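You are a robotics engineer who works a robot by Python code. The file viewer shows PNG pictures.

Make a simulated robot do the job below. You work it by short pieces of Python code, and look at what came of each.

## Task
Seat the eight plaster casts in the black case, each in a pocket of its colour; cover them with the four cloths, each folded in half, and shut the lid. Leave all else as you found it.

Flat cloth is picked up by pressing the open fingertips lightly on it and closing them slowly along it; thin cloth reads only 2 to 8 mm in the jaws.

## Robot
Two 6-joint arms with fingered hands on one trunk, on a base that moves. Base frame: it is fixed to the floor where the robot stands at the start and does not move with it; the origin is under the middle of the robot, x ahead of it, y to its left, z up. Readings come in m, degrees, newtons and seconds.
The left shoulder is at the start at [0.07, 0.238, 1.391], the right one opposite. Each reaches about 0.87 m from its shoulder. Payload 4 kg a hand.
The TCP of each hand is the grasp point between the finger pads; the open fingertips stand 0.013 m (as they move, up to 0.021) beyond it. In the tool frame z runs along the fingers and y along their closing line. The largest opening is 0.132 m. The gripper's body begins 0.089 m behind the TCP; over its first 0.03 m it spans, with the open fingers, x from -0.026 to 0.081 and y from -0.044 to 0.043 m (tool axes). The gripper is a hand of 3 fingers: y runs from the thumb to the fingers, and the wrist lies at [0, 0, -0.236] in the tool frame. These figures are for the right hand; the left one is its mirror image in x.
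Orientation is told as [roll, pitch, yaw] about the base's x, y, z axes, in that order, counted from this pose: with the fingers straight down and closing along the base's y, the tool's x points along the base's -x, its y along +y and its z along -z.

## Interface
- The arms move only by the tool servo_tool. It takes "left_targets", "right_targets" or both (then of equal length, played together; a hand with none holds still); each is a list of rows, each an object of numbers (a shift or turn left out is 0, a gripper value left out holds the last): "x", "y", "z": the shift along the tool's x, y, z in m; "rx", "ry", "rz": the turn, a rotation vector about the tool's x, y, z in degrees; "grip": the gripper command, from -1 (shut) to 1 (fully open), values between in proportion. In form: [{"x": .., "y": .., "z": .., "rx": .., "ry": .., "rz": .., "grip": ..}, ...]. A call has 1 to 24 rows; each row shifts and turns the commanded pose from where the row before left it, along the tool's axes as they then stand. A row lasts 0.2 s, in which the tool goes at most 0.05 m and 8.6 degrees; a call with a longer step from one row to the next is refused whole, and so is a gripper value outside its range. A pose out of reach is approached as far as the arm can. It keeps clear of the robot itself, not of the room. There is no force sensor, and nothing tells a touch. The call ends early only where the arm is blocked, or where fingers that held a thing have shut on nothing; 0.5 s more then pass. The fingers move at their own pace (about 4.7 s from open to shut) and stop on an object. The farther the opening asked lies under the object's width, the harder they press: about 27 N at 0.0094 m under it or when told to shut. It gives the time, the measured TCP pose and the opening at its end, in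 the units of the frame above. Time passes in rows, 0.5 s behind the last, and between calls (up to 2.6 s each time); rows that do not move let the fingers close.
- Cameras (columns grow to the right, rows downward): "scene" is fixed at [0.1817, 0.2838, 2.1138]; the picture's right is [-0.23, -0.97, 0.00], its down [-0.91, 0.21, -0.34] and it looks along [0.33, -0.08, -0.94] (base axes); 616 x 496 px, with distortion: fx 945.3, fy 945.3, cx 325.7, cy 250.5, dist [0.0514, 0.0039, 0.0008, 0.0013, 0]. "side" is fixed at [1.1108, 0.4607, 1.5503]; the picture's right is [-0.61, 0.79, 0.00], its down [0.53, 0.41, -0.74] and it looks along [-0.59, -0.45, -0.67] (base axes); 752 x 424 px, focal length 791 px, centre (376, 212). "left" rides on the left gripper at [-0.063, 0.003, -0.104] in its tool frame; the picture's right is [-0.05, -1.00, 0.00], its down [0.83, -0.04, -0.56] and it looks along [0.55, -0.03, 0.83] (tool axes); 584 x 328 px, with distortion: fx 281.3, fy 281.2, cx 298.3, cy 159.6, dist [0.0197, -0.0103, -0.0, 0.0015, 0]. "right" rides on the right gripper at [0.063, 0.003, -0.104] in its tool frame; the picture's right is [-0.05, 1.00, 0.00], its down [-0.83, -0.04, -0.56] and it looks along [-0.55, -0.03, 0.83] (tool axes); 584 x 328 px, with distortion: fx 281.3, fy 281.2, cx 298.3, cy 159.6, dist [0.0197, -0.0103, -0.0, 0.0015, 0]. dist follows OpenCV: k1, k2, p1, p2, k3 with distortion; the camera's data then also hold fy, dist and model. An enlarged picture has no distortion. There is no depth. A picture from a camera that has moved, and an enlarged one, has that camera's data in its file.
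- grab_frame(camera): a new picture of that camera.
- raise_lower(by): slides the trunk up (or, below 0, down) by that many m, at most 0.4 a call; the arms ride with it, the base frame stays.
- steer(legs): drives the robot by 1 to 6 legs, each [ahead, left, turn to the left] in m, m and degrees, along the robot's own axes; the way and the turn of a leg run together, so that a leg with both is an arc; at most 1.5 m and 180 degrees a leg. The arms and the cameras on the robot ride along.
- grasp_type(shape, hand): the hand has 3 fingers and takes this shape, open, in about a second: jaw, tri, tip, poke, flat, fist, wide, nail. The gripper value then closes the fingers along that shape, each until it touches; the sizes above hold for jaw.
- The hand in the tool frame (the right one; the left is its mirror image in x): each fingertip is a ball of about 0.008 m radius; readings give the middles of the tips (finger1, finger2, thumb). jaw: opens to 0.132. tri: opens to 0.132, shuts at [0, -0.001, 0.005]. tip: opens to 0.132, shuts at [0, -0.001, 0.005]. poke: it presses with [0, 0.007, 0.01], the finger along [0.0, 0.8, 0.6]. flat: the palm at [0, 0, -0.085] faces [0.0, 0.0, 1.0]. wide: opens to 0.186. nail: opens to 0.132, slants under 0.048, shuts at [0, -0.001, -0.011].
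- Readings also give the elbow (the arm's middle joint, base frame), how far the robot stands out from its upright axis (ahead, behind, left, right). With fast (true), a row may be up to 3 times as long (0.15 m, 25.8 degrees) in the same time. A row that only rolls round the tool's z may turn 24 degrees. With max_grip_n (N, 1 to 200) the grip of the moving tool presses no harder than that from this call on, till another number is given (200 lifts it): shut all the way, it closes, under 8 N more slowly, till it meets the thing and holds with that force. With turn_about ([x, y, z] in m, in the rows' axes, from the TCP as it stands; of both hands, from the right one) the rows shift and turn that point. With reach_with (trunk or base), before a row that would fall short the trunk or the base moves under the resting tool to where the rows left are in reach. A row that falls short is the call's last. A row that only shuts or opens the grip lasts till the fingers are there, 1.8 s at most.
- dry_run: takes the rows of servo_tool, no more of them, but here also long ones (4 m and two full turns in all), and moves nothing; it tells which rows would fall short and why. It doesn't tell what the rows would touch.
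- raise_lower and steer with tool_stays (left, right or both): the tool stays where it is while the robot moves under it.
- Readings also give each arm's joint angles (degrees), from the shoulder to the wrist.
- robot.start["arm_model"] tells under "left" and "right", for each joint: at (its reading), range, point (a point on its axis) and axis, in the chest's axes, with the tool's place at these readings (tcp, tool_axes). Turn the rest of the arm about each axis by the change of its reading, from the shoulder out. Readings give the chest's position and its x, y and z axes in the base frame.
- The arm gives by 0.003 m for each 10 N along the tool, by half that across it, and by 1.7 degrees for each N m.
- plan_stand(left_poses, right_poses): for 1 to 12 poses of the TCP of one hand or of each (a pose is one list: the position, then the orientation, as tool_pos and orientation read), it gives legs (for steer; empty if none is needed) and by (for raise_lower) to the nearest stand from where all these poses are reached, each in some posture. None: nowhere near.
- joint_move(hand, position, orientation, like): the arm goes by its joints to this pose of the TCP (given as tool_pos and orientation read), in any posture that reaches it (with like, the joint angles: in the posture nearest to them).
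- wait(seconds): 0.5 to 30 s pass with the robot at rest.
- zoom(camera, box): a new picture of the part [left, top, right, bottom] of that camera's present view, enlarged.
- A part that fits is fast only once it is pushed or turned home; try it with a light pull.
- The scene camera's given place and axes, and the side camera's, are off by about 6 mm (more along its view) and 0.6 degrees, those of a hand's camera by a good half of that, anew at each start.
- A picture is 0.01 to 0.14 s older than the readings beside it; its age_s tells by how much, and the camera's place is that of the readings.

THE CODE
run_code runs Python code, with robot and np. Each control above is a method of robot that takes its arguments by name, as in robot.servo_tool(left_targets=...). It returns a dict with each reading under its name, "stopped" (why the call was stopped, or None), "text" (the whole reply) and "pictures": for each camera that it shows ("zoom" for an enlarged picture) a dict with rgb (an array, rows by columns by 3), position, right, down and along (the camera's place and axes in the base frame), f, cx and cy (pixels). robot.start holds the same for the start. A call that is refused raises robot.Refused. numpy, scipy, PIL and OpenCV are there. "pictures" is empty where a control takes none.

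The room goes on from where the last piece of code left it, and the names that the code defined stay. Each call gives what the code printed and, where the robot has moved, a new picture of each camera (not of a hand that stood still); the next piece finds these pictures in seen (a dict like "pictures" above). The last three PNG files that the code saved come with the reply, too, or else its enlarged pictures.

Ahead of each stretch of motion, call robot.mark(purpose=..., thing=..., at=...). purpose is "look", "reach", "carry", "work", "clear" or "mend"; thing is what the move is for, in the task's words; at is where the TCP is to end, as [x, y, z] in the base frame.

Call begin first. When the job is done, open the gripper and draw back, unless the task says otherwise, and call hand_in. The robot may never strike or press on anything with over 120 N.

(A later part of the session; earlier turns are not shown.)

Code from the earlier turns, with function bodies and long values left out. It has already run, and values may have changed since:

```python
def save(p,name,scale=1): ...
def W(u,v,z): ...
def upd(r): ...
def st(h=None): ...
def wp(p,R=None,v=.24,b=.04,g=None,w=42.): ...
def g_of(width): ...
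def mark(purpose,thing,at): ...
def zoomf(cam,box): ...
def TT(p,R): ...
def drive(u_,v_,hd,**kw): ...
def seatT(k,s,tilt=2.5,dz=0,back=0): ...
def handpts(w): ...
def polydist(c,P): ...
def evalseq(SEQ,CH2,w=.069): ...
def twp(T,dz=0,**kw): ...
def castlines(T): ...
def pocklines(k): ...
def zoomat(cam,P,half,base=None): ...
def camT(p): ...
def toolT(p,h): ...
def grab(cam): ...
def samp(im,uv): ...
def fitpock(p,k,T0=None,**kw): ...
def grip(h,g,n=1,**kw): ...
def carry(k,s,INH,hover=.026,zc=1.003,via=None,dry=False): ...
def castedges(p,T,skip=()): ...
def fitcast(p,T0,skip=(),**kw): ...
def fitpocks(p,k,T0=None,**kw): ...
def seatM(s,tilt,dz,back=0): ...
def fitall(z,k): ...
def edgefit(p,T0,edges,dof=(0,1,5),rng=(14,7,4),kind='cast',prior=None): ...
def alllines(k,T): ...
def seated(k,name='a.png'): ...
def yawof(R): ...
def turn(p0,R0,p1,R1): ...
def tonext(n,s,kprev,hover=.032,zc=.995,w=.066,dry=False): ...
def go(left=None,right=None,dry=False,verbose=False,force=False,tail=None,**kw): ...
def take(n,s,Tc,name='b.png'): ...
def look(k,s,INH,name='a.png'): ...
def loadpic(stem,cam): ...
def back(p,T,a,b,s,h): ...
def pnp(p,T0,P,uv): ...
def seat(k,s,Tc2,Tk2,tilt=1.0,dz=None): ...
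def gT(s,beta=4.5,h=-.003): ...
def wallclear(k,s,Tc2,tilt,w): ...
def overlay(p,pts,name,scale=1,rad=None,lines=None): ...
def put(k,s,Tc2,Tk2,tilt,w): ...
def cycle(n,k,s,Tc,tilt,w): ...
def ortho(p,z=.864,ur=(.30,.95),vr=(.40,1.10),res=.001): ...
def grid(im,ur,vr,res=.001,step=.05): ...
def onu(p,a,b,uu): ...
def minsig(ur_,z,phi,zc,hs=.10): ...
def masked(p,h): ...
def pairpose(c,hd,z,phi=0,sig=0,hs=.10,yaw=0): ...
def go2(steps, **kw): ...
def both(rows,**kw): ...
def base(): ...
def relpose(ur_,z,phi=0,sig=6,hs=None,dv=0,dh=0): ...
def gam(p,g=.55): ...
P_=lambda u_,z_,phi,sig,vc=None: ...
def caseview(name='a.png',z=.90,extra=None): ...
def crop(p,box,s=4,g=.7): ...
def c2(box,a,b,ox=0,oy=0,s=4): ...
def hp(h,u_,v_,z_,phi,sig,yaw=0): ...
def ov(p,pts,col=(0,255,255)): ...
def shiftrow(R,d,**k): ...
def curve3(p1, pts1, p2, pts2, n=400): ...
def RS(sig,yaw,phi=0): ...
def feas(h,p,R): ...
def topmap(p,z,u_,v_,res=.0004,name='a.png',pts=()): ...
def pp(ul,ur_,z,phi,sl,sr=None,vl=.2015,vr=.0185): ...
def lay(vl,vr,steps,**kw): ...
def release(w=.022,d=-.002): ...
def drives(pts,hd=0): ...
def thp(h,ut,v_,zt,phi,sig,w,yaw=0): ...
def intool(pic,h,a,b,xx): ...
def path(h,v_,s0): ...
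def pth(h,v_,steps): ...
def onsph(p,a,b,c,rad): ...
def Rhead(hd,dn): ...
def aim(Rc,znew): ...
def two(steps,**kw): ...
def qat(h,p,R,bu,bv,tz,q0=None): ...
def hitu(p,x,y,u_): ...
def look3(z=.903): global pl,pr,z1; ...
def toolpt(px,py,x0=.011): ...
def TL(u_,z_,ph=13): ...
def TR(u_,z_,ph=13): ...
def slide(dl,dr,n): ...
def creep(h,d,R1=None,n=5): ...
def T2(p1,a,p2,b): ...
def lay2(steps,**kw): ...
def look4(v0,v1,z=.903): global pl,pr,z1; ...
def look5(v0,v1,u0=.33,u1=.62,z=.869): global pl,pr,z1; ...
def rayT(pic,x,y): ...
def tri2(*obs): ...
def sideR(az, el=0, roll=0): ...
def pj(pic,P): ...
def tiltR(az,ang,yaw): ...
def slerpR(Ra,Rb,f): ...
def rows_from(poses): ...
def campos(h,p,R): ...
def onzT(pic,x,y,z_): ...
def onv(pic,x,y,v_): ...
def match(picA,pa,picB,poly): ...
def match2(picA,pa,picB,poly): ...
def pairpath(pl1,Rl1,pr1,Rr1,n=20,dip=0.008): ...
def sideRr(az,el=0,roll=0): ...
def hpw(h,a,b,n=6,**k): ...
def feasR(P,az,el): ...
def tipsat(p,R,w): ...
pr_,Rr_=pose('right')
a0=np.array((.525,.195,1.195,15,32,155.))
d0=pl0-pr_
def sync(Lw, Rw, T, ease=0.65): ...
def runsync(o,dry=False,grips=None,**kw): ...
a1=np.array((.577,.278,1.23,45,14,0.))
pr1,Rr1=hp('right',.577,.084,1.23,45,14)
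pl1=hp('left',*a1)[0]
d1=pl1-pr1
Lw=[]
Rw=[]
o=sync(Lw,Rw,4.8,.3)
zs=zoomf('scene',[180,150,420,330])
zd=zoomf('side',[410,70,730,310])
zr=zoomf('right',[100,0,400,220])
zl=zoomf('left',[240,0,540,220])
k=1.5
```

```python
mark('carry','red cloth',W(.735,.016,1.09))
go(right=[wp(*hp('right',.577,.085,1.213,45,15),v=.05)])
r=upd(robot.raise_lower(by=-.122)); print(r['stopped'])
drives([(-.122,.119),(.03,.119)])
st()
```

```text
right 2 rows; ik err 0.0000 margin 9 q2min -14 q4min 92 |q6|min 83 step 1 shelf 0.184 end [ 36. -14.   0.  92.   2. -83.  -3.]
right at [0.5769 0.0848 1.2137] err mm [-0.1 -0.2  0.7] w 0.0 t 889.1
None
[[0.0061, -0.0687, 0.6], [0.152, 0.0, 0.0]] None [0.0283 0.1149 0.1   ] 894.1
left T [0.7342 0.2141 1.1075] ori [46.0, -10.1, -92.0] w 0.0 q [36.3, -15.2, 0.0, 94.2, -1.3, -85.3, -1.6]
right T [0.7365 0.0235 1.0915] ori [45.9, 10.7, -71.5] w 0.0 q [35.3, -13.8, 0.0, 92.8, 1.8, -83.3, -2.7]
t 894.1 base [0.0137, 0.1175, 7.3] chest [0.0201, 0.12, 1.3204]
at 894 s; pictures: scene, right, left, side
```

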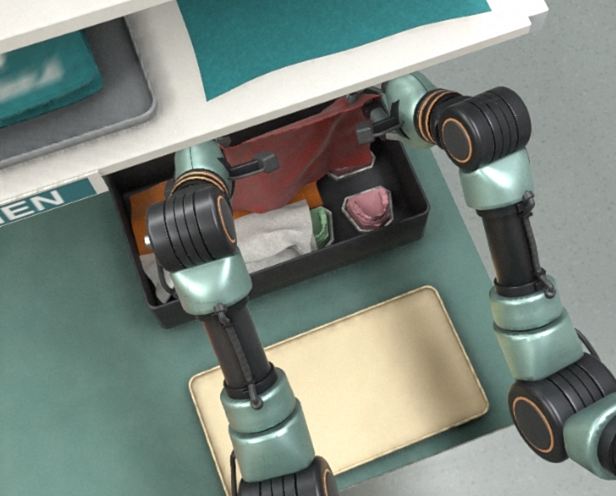

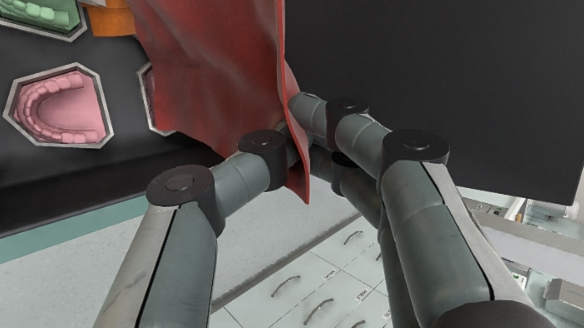

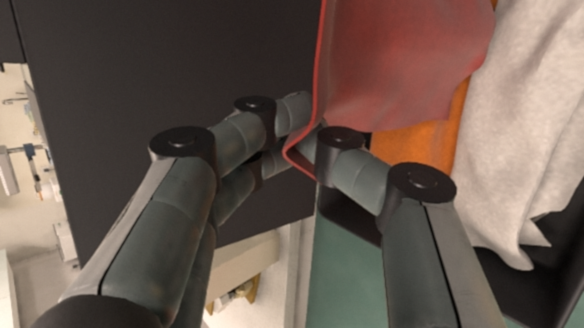

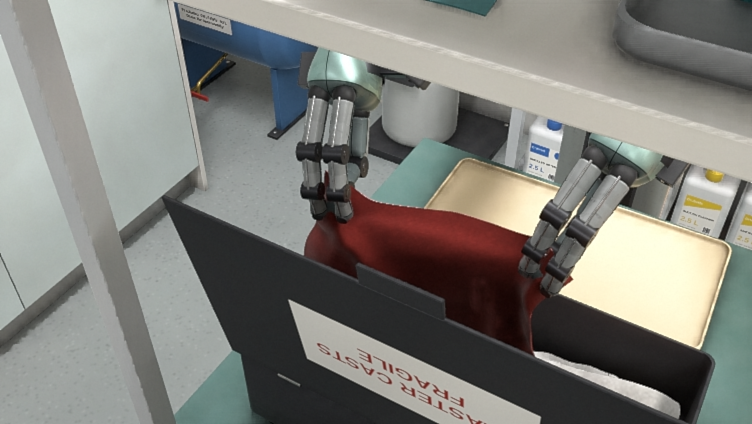

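```python
zs=zoomf('scene',[200,80,420,250]); zr=zoomf('right',[60,0,340,200]); zl=zoomf('left',[290,0,570,200])
save(gam(zs,.7),'a.png',1.6); save(gam(zr,.7),'b.png',1.5); save(zl,'c.png',1.5)
```

```text
at 897 s; pictures: a.png, b.png, c.png
```

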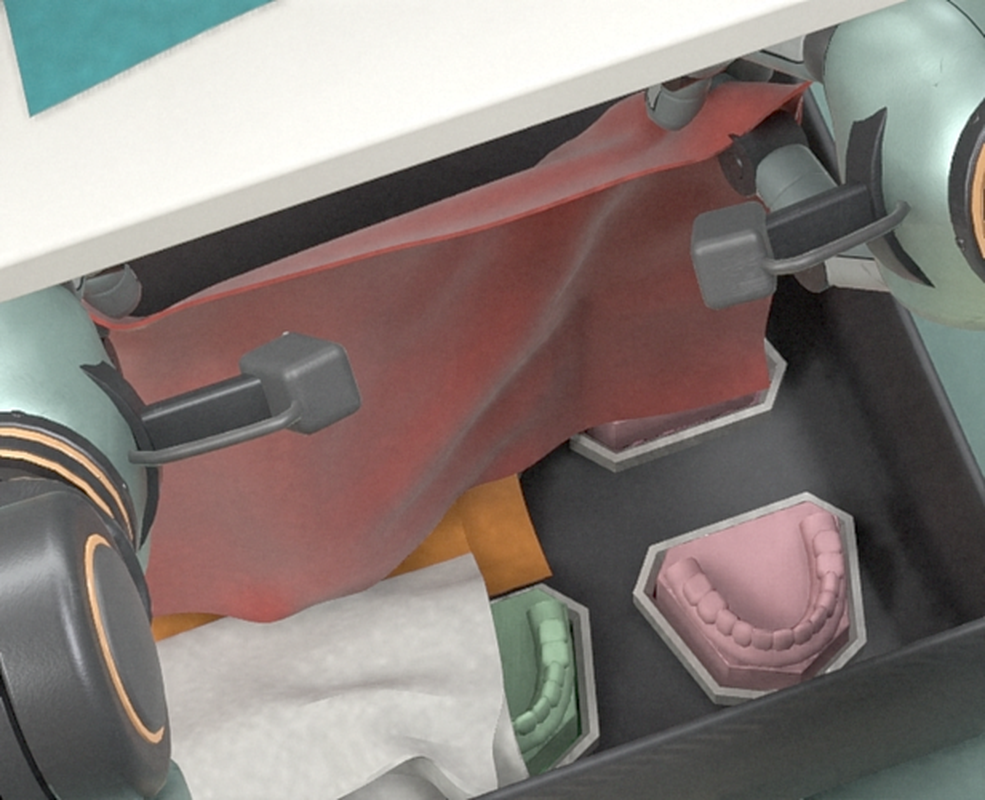

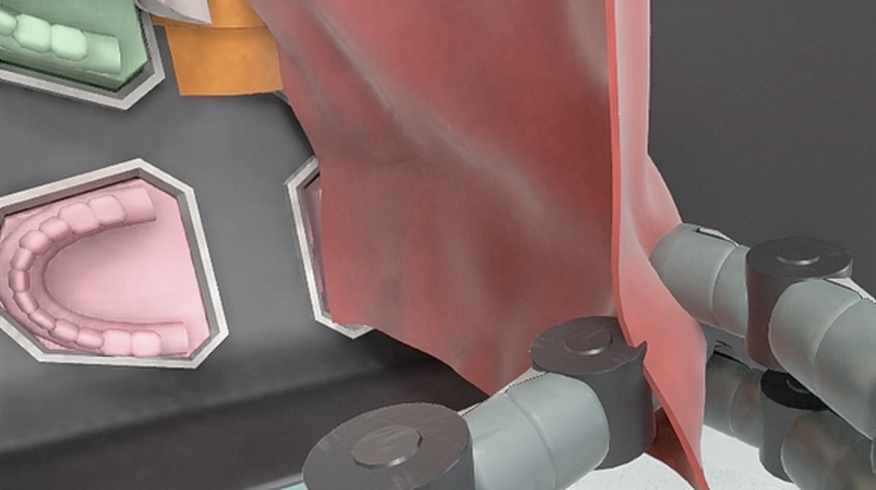

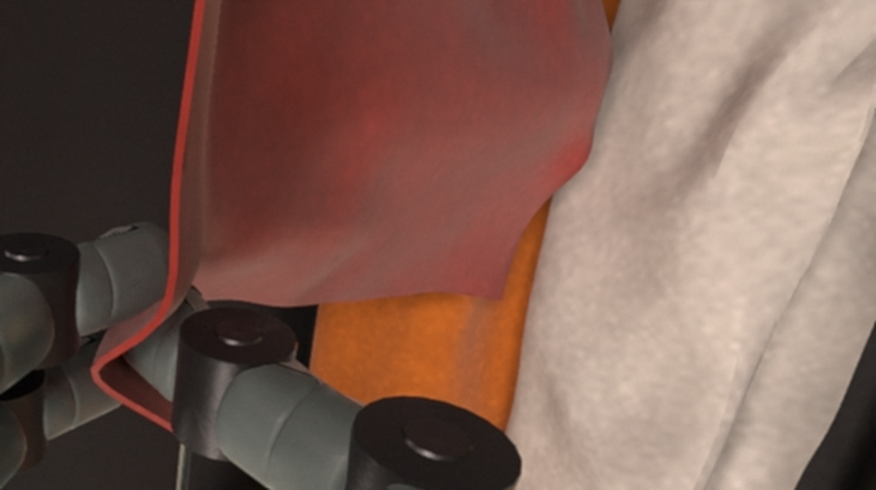

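```python
k=1.6;q=1.5
print('RB',tri2((zs,768/k,388/k),(zr,332/q,322/q)))
hem=[(x/q,y/q) for x,y in [(332,322),(322,200),(318,160),(300,120),(283,90),(275,35),(250,0)]]
for p in [(700,408),(620,420),(585,428),(520,473),(465,492)]: print(p,match2(zs,(p[0]/k,p[1]/k),zr,hem))
for z_ in (.895,.905,.915): print('LB',onzT(zl,501/q,298/q,z_),onzT(zl,585/q,165/q,z_),onzT(zs,265/k,621/k,z_))
print(match2(zs,(265/k,621/k),zl,[(x/q,y/q) for x,y in [(545,200),(585,165),(597,120),(611,60)]]))
print('edge',[onzT(zr,x/q,y/q,z_) for x,y,z_ in [(380,332,.905),(440,360,.95),(485,395,1.0)]])
```

```text
RB (array([0.7315, 0.0063, 0.9066]), [2.1, 2.1])
(700, 408) (array([0.7364, 0.0294, 0.8989]), [0.2, 0.2], array([217., 167.]))
(620, 420) (array([0.7344, 0.057 , 0.9151]), [0.0, 0.0], array([213., 115.]))
(585, 428) (array([0.7189, 0.0742, 0.9536]), [0.0, 0.0], array([195.,  72.]))
(520, 473) (array([0.7292, 0.0921, 0.9139]), [0.0, 0.0], array([186.,  39.]))
(465, 492) (array([0.741 , 0.1054, 0.8817]), [2.1, 2.1], array([183.,  23.]))
LB [0.7345 0.2301 0.895 ] [0.7179 0.1783 0.895 ] [0.7186 0.1809 0.895 ]
LB [0.7317 0.2283 0.905 ] [0.7157 0.1782 0.905 ] [0.7145 0.1816 0.905 ]
LB [0.7289 0.2265 0.915 ] [0.7134 0.1782 0.915 ] [0.7103 0.1822 0.915 ]
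(array([0.7208, 0.1806, 0.8899]), [0.0, 0.0], array([385., 114.]))
edge [array([ 0.7484, -0.0032,  0.905 ]), array([ 0.7512, -0.0074,  0.95  ]), array([ 0.7414, -0.0071,  1.    ])]
at 897 s; pictures: none, as the robot has not moved
```

```python
mark('work','red cloth',W(.79,.018,1.002))
def pw(h,u_,v_,z_,ph,sg,**k): return wp(*hp(h,u_,v_,z_,ph,sg),**k)
L=[pw('left',.733,.214,1.09,45,14,v=.06,b=.01),pw('left',.79,.214,1.018,33,7,v=.08)]
Rr=[pw('right',.735,.022,1.074,45,14,v=.06,b=.01),pw('right',.792,.018,1.003,33,7,v=.08)]
go(left=L,right=Rr)
zs=zoomf('scene',[200,80,420,250]); zr=grab('right'); zl=grab('left')
save(gam(zs,.7),'a.png',1.6); save(np.vstack([gam(zr,.7)['rgb'],zl['rgb']]),'b.png',1.7)
```

```text
left 8 rows; ik err 0.0000 margin 9 q2min -14 q4min 59 |q6|min 76 step 6 shelf 0.100 end [ 49. -13.   0.  59.  -5. -76.   5.]
right 8 rows; ik err 0.0000 margin 8 q2min -15 q4min 58 |q6|min 73 step 6 shelf 0.115 end [ 49. -12.   0.  58.  -5. -73.   5.]
left at [0.7899 0.2108 1.0178] err mm [-0.1 -3.2 -0.2] w 0.0 t 899.7
right at [0.7924 0.0213 1.0045] err mm [0.4 3.3 1.5] w 0.0 t 899.7
at 900 s; pictures: scene, right, left, side, a.png, b.png
```

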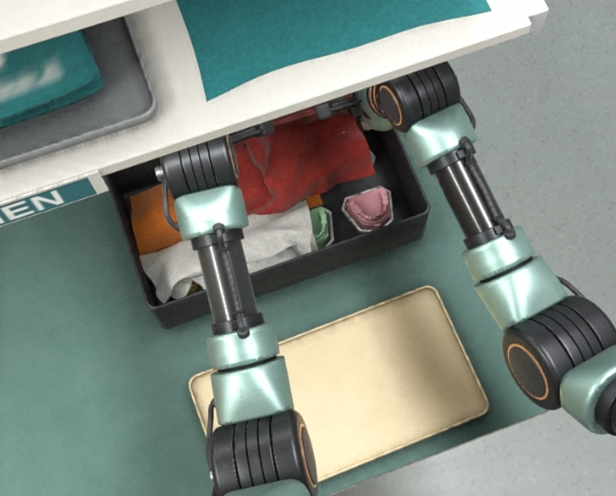

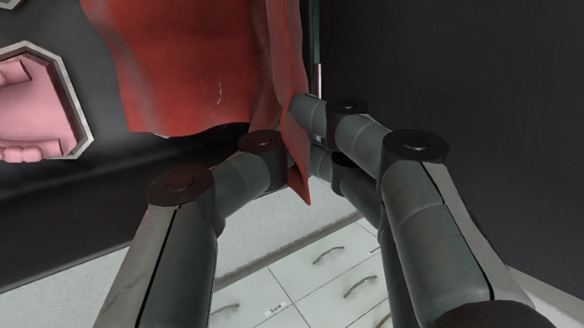

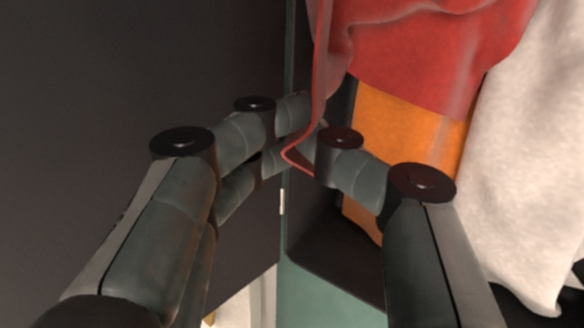

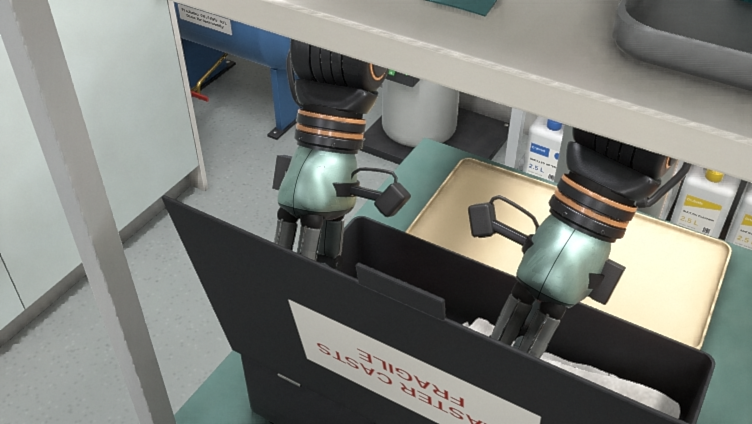

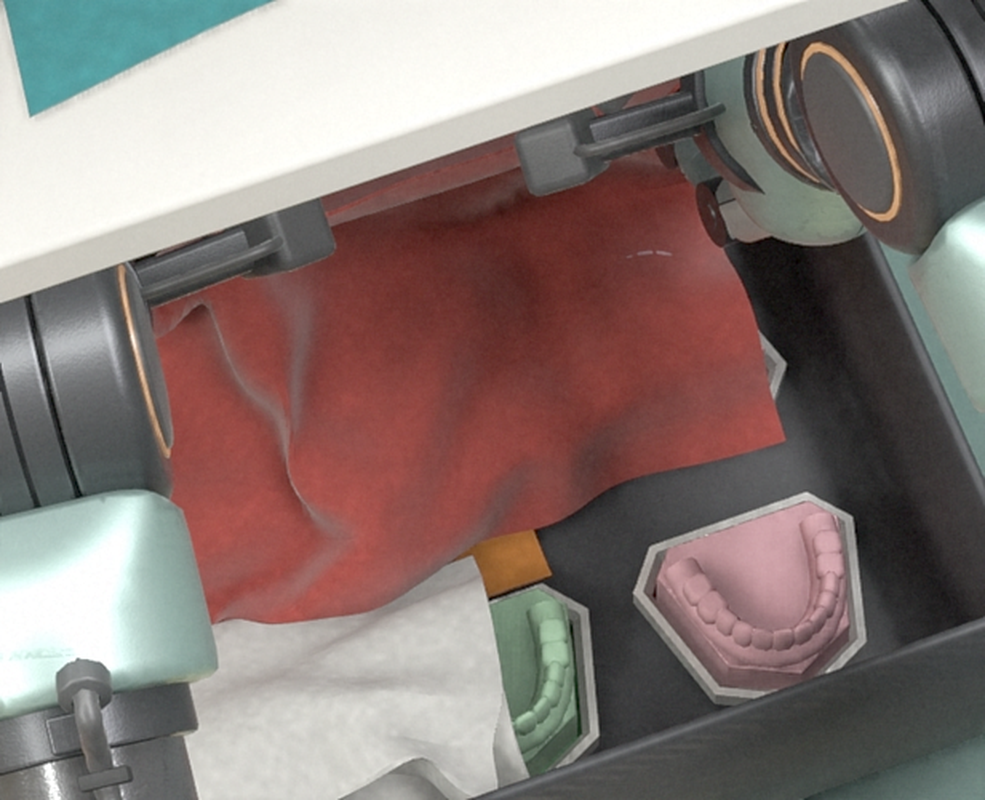

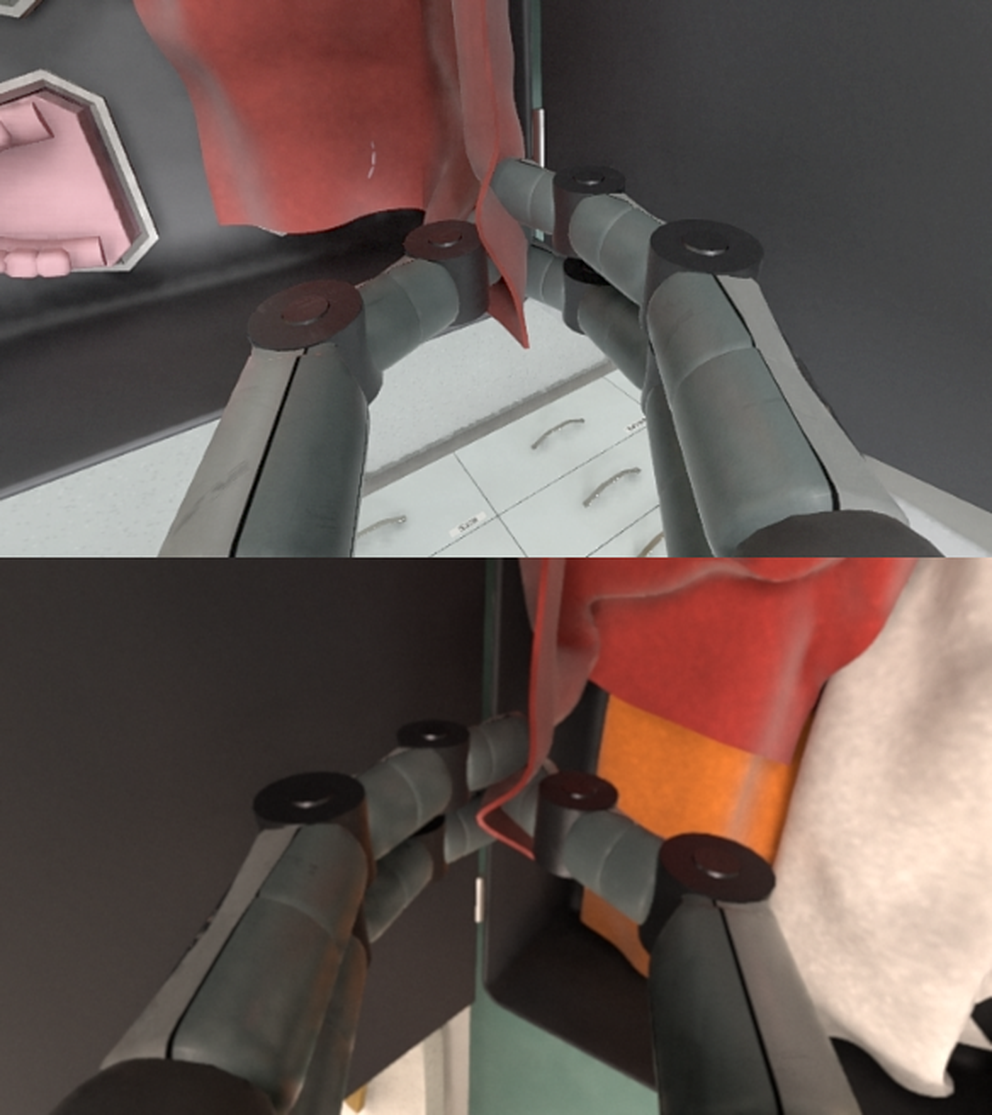

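```python
k=1.6;q=1.7
print('RB',tri2((zs,786/k,441/k),(zr,218/q,223/q)))
for z_ in (.885,.895,.905): print('LB',onzT(zl,788/q,(763-557.6)/q,z_),'mid',onzT(zs,290/k,623/k,z_),onzT(zs,540/k,528/k,z_),onzT(zs,620/k,485/k,z_))
print('left edge',onzT(zl,600/q,(685-557.6)/q,.912),'right edge',onzT(zr,330/q,228/q,.903),onzT(zr,420/q,210/q,.903))
st()
```

```text
RB (array([0.726 , 0.0028, 0.875 ]), [0.5, 0.5])
LB [0.731  0.2232 0.885 ] mid [0.7193 0.1732 0.885 ] [0.7216 0.0888 0.885 ] [0.7264 0.06   0.885 ]
LB [0.7309 0.2205 0.895 ] mid [0.7152 0.1739 0.895 ] [0.7174 0.0902 0.895 ] [0.7222 0.0616 0.895 ]
LB [0.7308 0.2178 0.905 ] mid [0.7111 0.1746 0.905 ] [0.7133 0.0916 0.905 ] [0.718  0.0633 0.905 ]
left edge [0.8094 0.1978 0.912 ] right edge [ 0.7652 -0.0013  0.903 ] [ 0.8057 -0.0026  0.903 ]
left T [0.7899 0.2108 1.0178] ori [33.4, -5.9, -86.9] w 0.0 q [48.4, -13.4, 0.0, 61.1, -5.9, -76.2, 4.5]
right T [0.7924 0.0213 1.0045] ori [33.3, 6.1, -78.8] w 0.0 q [48.2, -12.6, 0.0, 59.4, -5.2, -74.2, 4.7]
t 899.7 base [0.0137, 0.1175, 7.3] chest [0.0203, 0.12, 1.3204]
at 900 s; pictures: none, as the robot has not moved
```

```python
mark('work','red cloth',W(.748,.02,.928))
L=[pw('left',.785,.204,.985,30,7,v=.07,b=.02),pw('left',.762,.202,.952,25,6,v=.07,b=.02),pw('left',.738,.201,.933,20,6,v=.06)]
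Rr=[pw('right',.786,.025,.975,30,7,v=.07,b=.02),pw('right',.768,.024,.946,25,6,v=.07,b=.02),pw('right',.748,.023,.929,20,6,v=.06)]
go(left=L,right=Rr)
zs=zoomf('scene',[200,80,420,250]); zr=grab('right'); zl=grab('left')
save(gam(zs,.7),'a.png',1.6); save(np.vstack([gam(zr,.7)['rgb'],zl['rgb']]),'b.png',1.7)
```

```text
left 9 rows; ik err 0.0000 margin 9 q2min -14 q4min 53 |q6|min 74 step 2 shelf 0.149 end [ 46. -14.   0.  53.  -6. -80.   7.]
right 9 rows; ik err 0.0000 margin 10 q2min -13 q4min 49 |q6|min 72 step 2 shelf 0.161 end [ 48. -13.   0.  49.  -5. -77.   7.]
left at [0.7381 0.2037 0.9331] err mm [0.1 2.7 0.1] w 0.0 t 903.3
right at [0.7478 0.0198 0.9279] err mm [-0.2 -3.2 -1.1] w 0.0 t 903.3
at 904 s; pictures: scene, right, left, side, a.png, b.png
```

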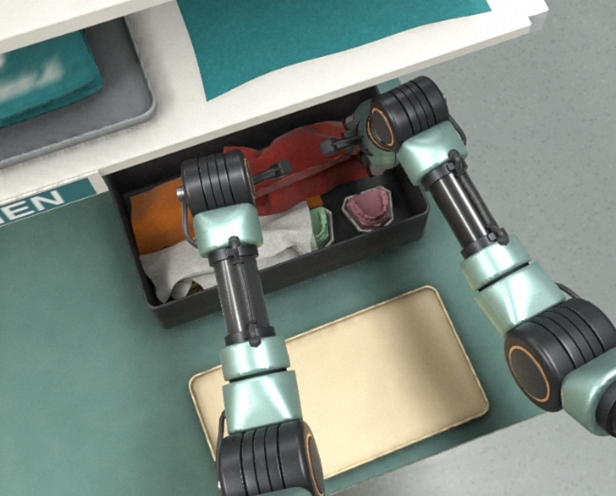

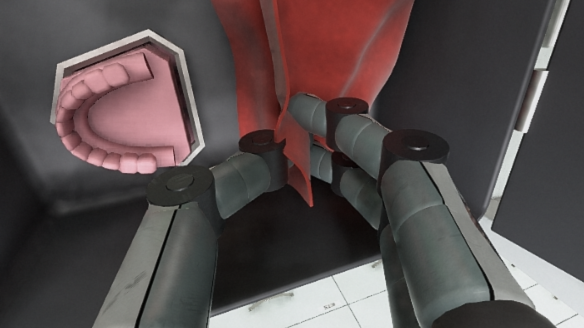

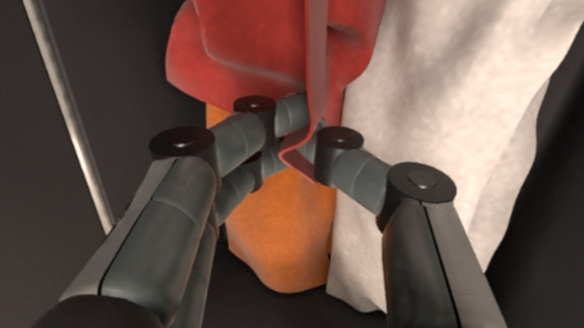

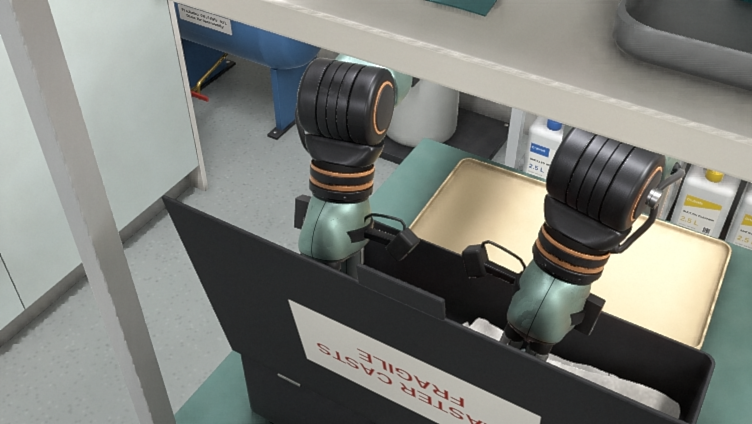

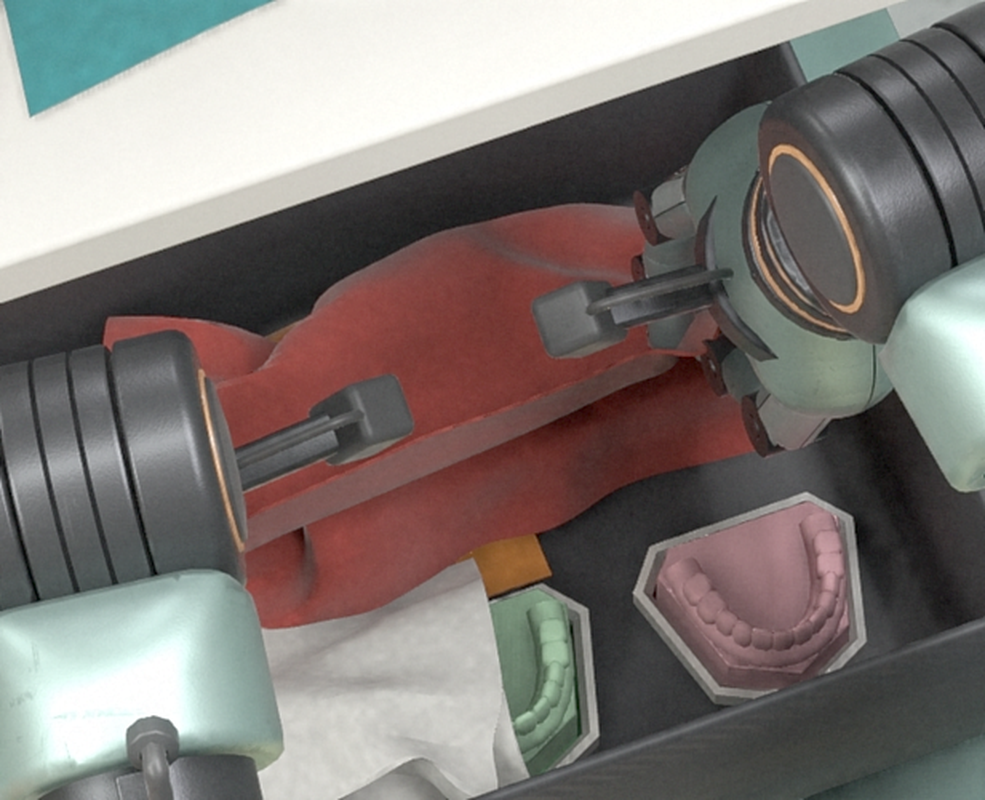

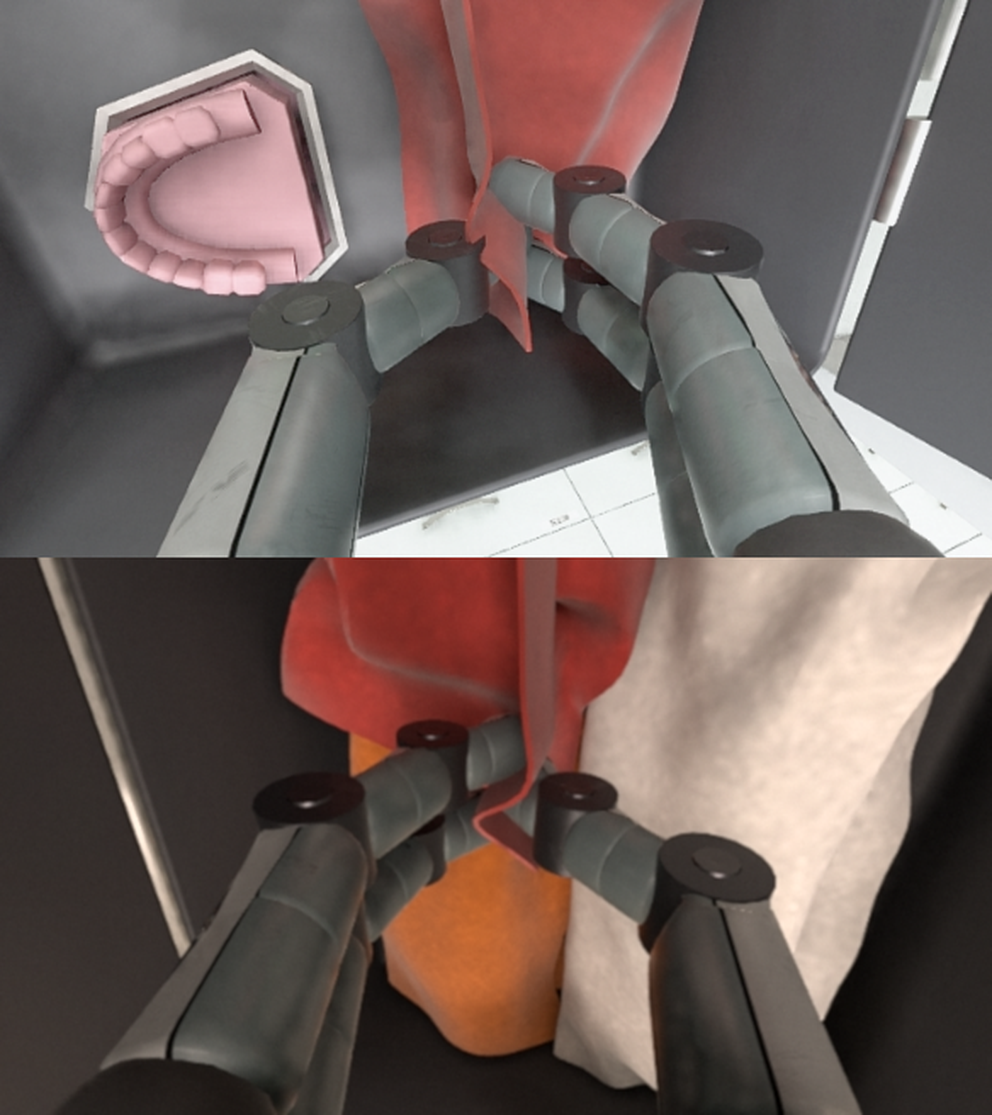

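```python
mark('clear','red cloth',W(.69,.02,1.01))
g=g_of(.03)
L=[pw('left',.729,.204,.94,20,6,v=.014,g=g,b=.004),pw('left',.705,.204,.962,20,6,v=.07,b=.015),pw('left',.69,.204,1.01,16,6,v=.12)]
Rr=[pw('right',.738,.02,.936,20,6,v=.014,g=g,b=.004),pw('right',.708,.02,.958,20,6,v=.07,b=.015),pw('right',.69,.02,1.01,16,6,v=.12)]
go(left=L,right=Rr)
zs=zoomf('scene',[200,80,420,250]); zr=grab('right'); zl=grab('left')
save(gam(zs,.7),'a.png',1.6); save(np.vstack([gam(zr,.7)['rgb'],zl['rgb']]),'b.png',1.7)
```

```text
left 10 rows; ik err 0.0000 margin 7 q2min -16 q4min 54 |q6|min 80 step 5 shelf 0.119 end [  43.  -16.    0.   73.   -9. -101.    6.]
right 10 rows; ik err 0.0000 margin 7 q2min -16 q4min 51 |q6|min 78 step 5 shelf 0.119 end [  43.  -16.    0.   74.   -8. -101.    6.]
left hand would fall short: row 8 (row 8: the arm would meet the robot's body; short by 0.011 m and 1.0 degrees; another posture of the arm reaches the last pose; with reach_with the robot looks for a place from which the rows are in reach)
left fingertips at the last pose, as now bent (base frame): [[0.659, 0.277, 1.007], [0.664, 0.301, 1.005], [0.654, 0.288, 1.005]]
right fingertips at the last pose, as now bent (base frame): [[0.684, 0.119, 1.006], [0.689, 0.096, 1.005], [0.68, 0.106, 1.006]]
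Traceback (most recent call last):
  File "code465", line 5, in <module>
    go(left=L,right=Rr)
    ~~^^^^^^^^^^^^^^^^^
  File "code54", line 11, in go
    if 'fall short' in tx: print(tx);raise RuntimeError('dry run')
                                     ^^^^^^^^^^^^^^^^^^^^^^^^^^^^^
RuntimeError: dry run
at 904 s; pictures: scene, side
```

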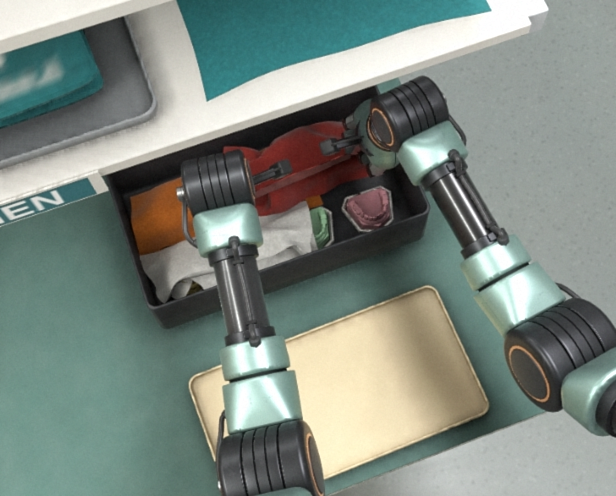

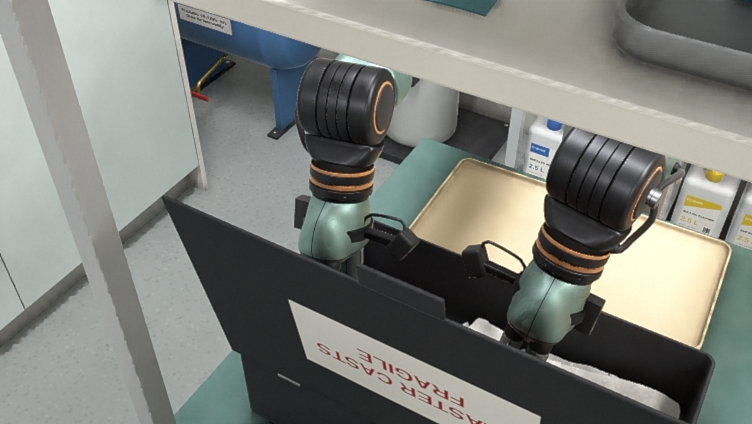

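```python
L=[pw('left',.729,.204,.94,20,7,v=.014,g=g,b=.004),pw('left',.705,.206,.962,20,9,v=.07,b=.015),pw('left',.69,.214,1.01,16,8,v=.12)]
Rr=[pw('right',.738,.02,.936,20,6,v=.014,g=g,b=.004),pw('right',.708,.02,.958,20,8,v=.07,b=.015),pw('right',.69,.014,1.01,16,8,v=.12)]
go(left=L,right=Rr)
zs=zoomf('scene',[200,80,420,250]); zr=grab('right'); zl=grab('left')
save(gam(zs,.7),'a.png',1.6); save(np.vstack([gam(zr,.7)['rgb'],zl['rgb']]),'b.png',1.7)
```

```text
left 10 rows; ik err 0.0000 margin 9 q2min -14 q4min 54 |q6|min 80 step 5 shelf 0.120 end [  43.  -14.    0.   74.   -5. -101.    5.]
right 10 rows; ik err 0.0000 margin 9 q2min -14 q4min 51 |q6|min 78 step 6 shelf 0.120 end [  43.  -14.    0.   75.   -5. -101.    5.]
left at [0.6895 0.2145 1.0102] err mm [-0.5  0.5  0.2] w 0.03 t 910.1
right at [0.6896 0.0135 1.0102] err mm [-0.4 -0.5  0.2] w 0.0311 t 910.1
at 910 s; pictures: scene, right, left, side, a.png, b.png
```

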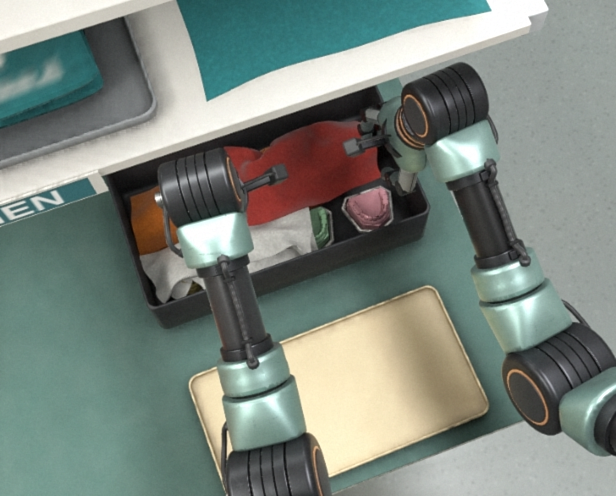

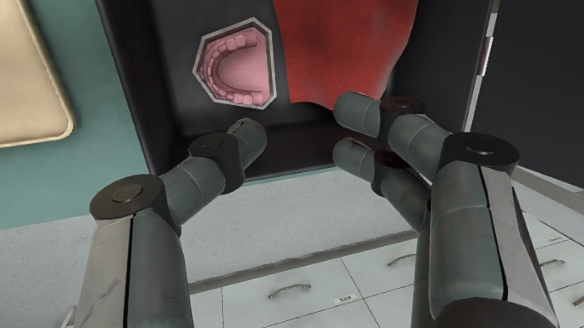

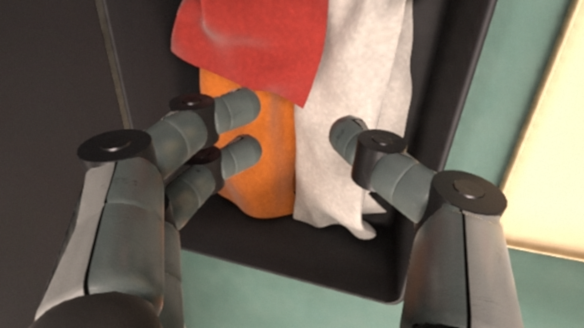

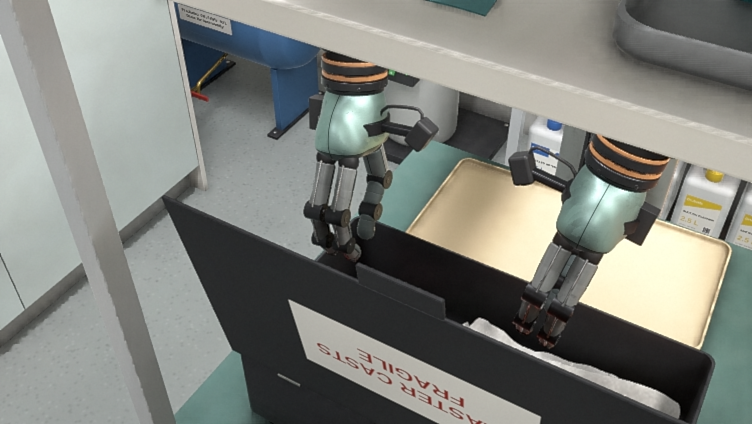

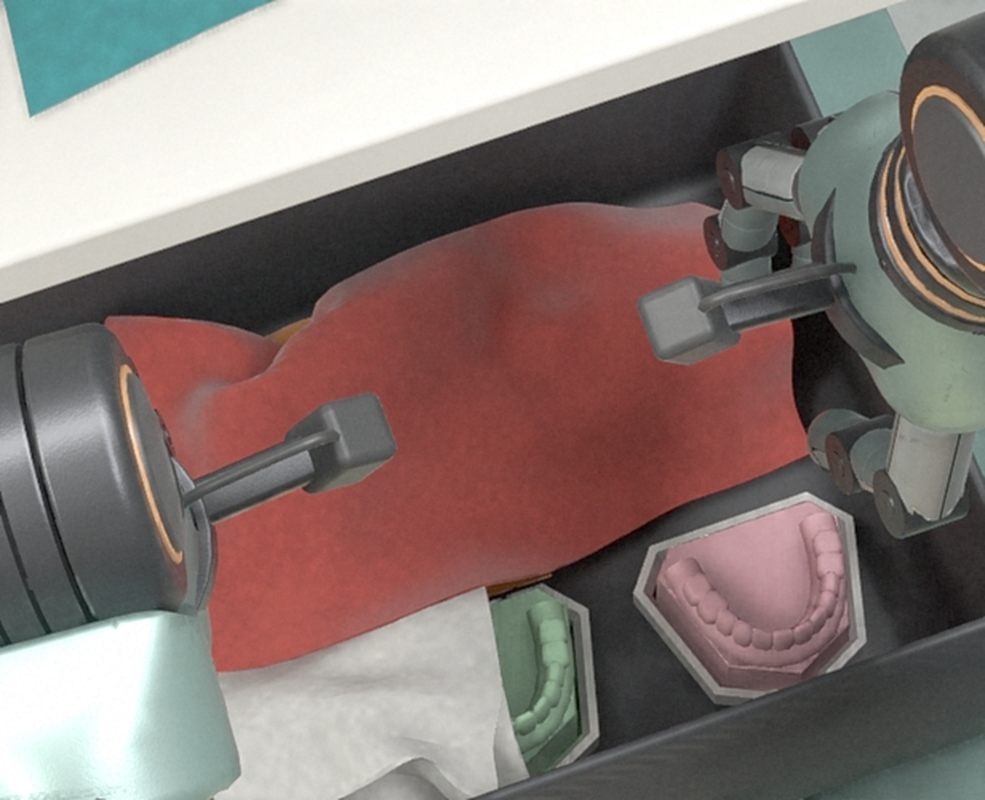

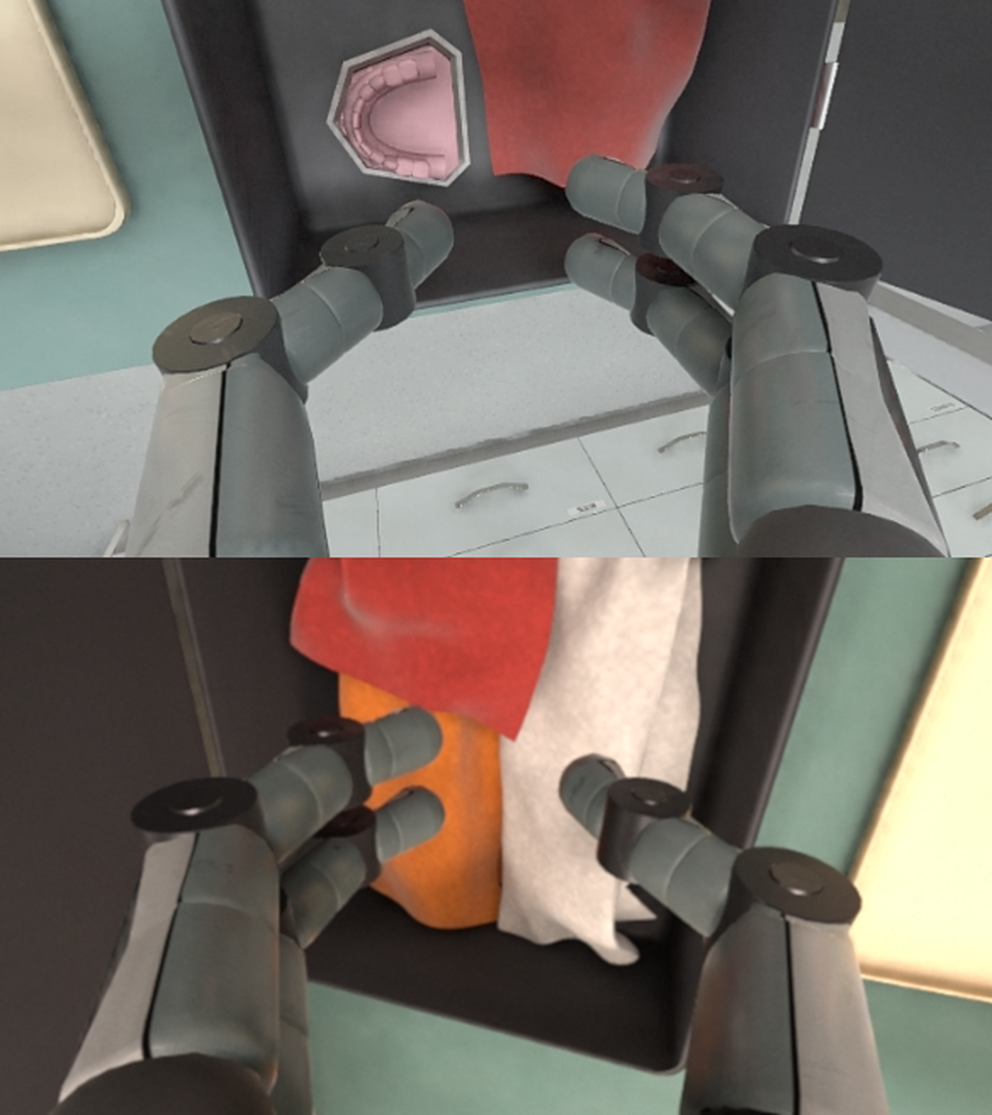

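```python
k=1.6;q=1.7
print('D',onzT(zr,495/q,174/q,.885),'A',onzT(zl,514/q,(741-557.6)/q,.912))
mark('reach','grey cloth',W(.744,.995,.874))
drive(.108,.897,0)
zr=grab('right'); zl=grab('left')
save(np.vstack([zl['rgb'],gam(zr,.9)['rgb']]),'b.png',1.7)
zs=zoomf('scene',[90,70,450,340]); save(gam(zs,.7),'a.png',1.8)
```

```text
D [ 0.7151 -0.0031  0.885 ] A [0.7126 0.2263 0.912 ]
leg [0.0805, 0.7821, -0.1] now [0.108  0.8941] 0.5 t 914.5
at 915 s; pictures: scene, right, left, side, b.png, a.png
```

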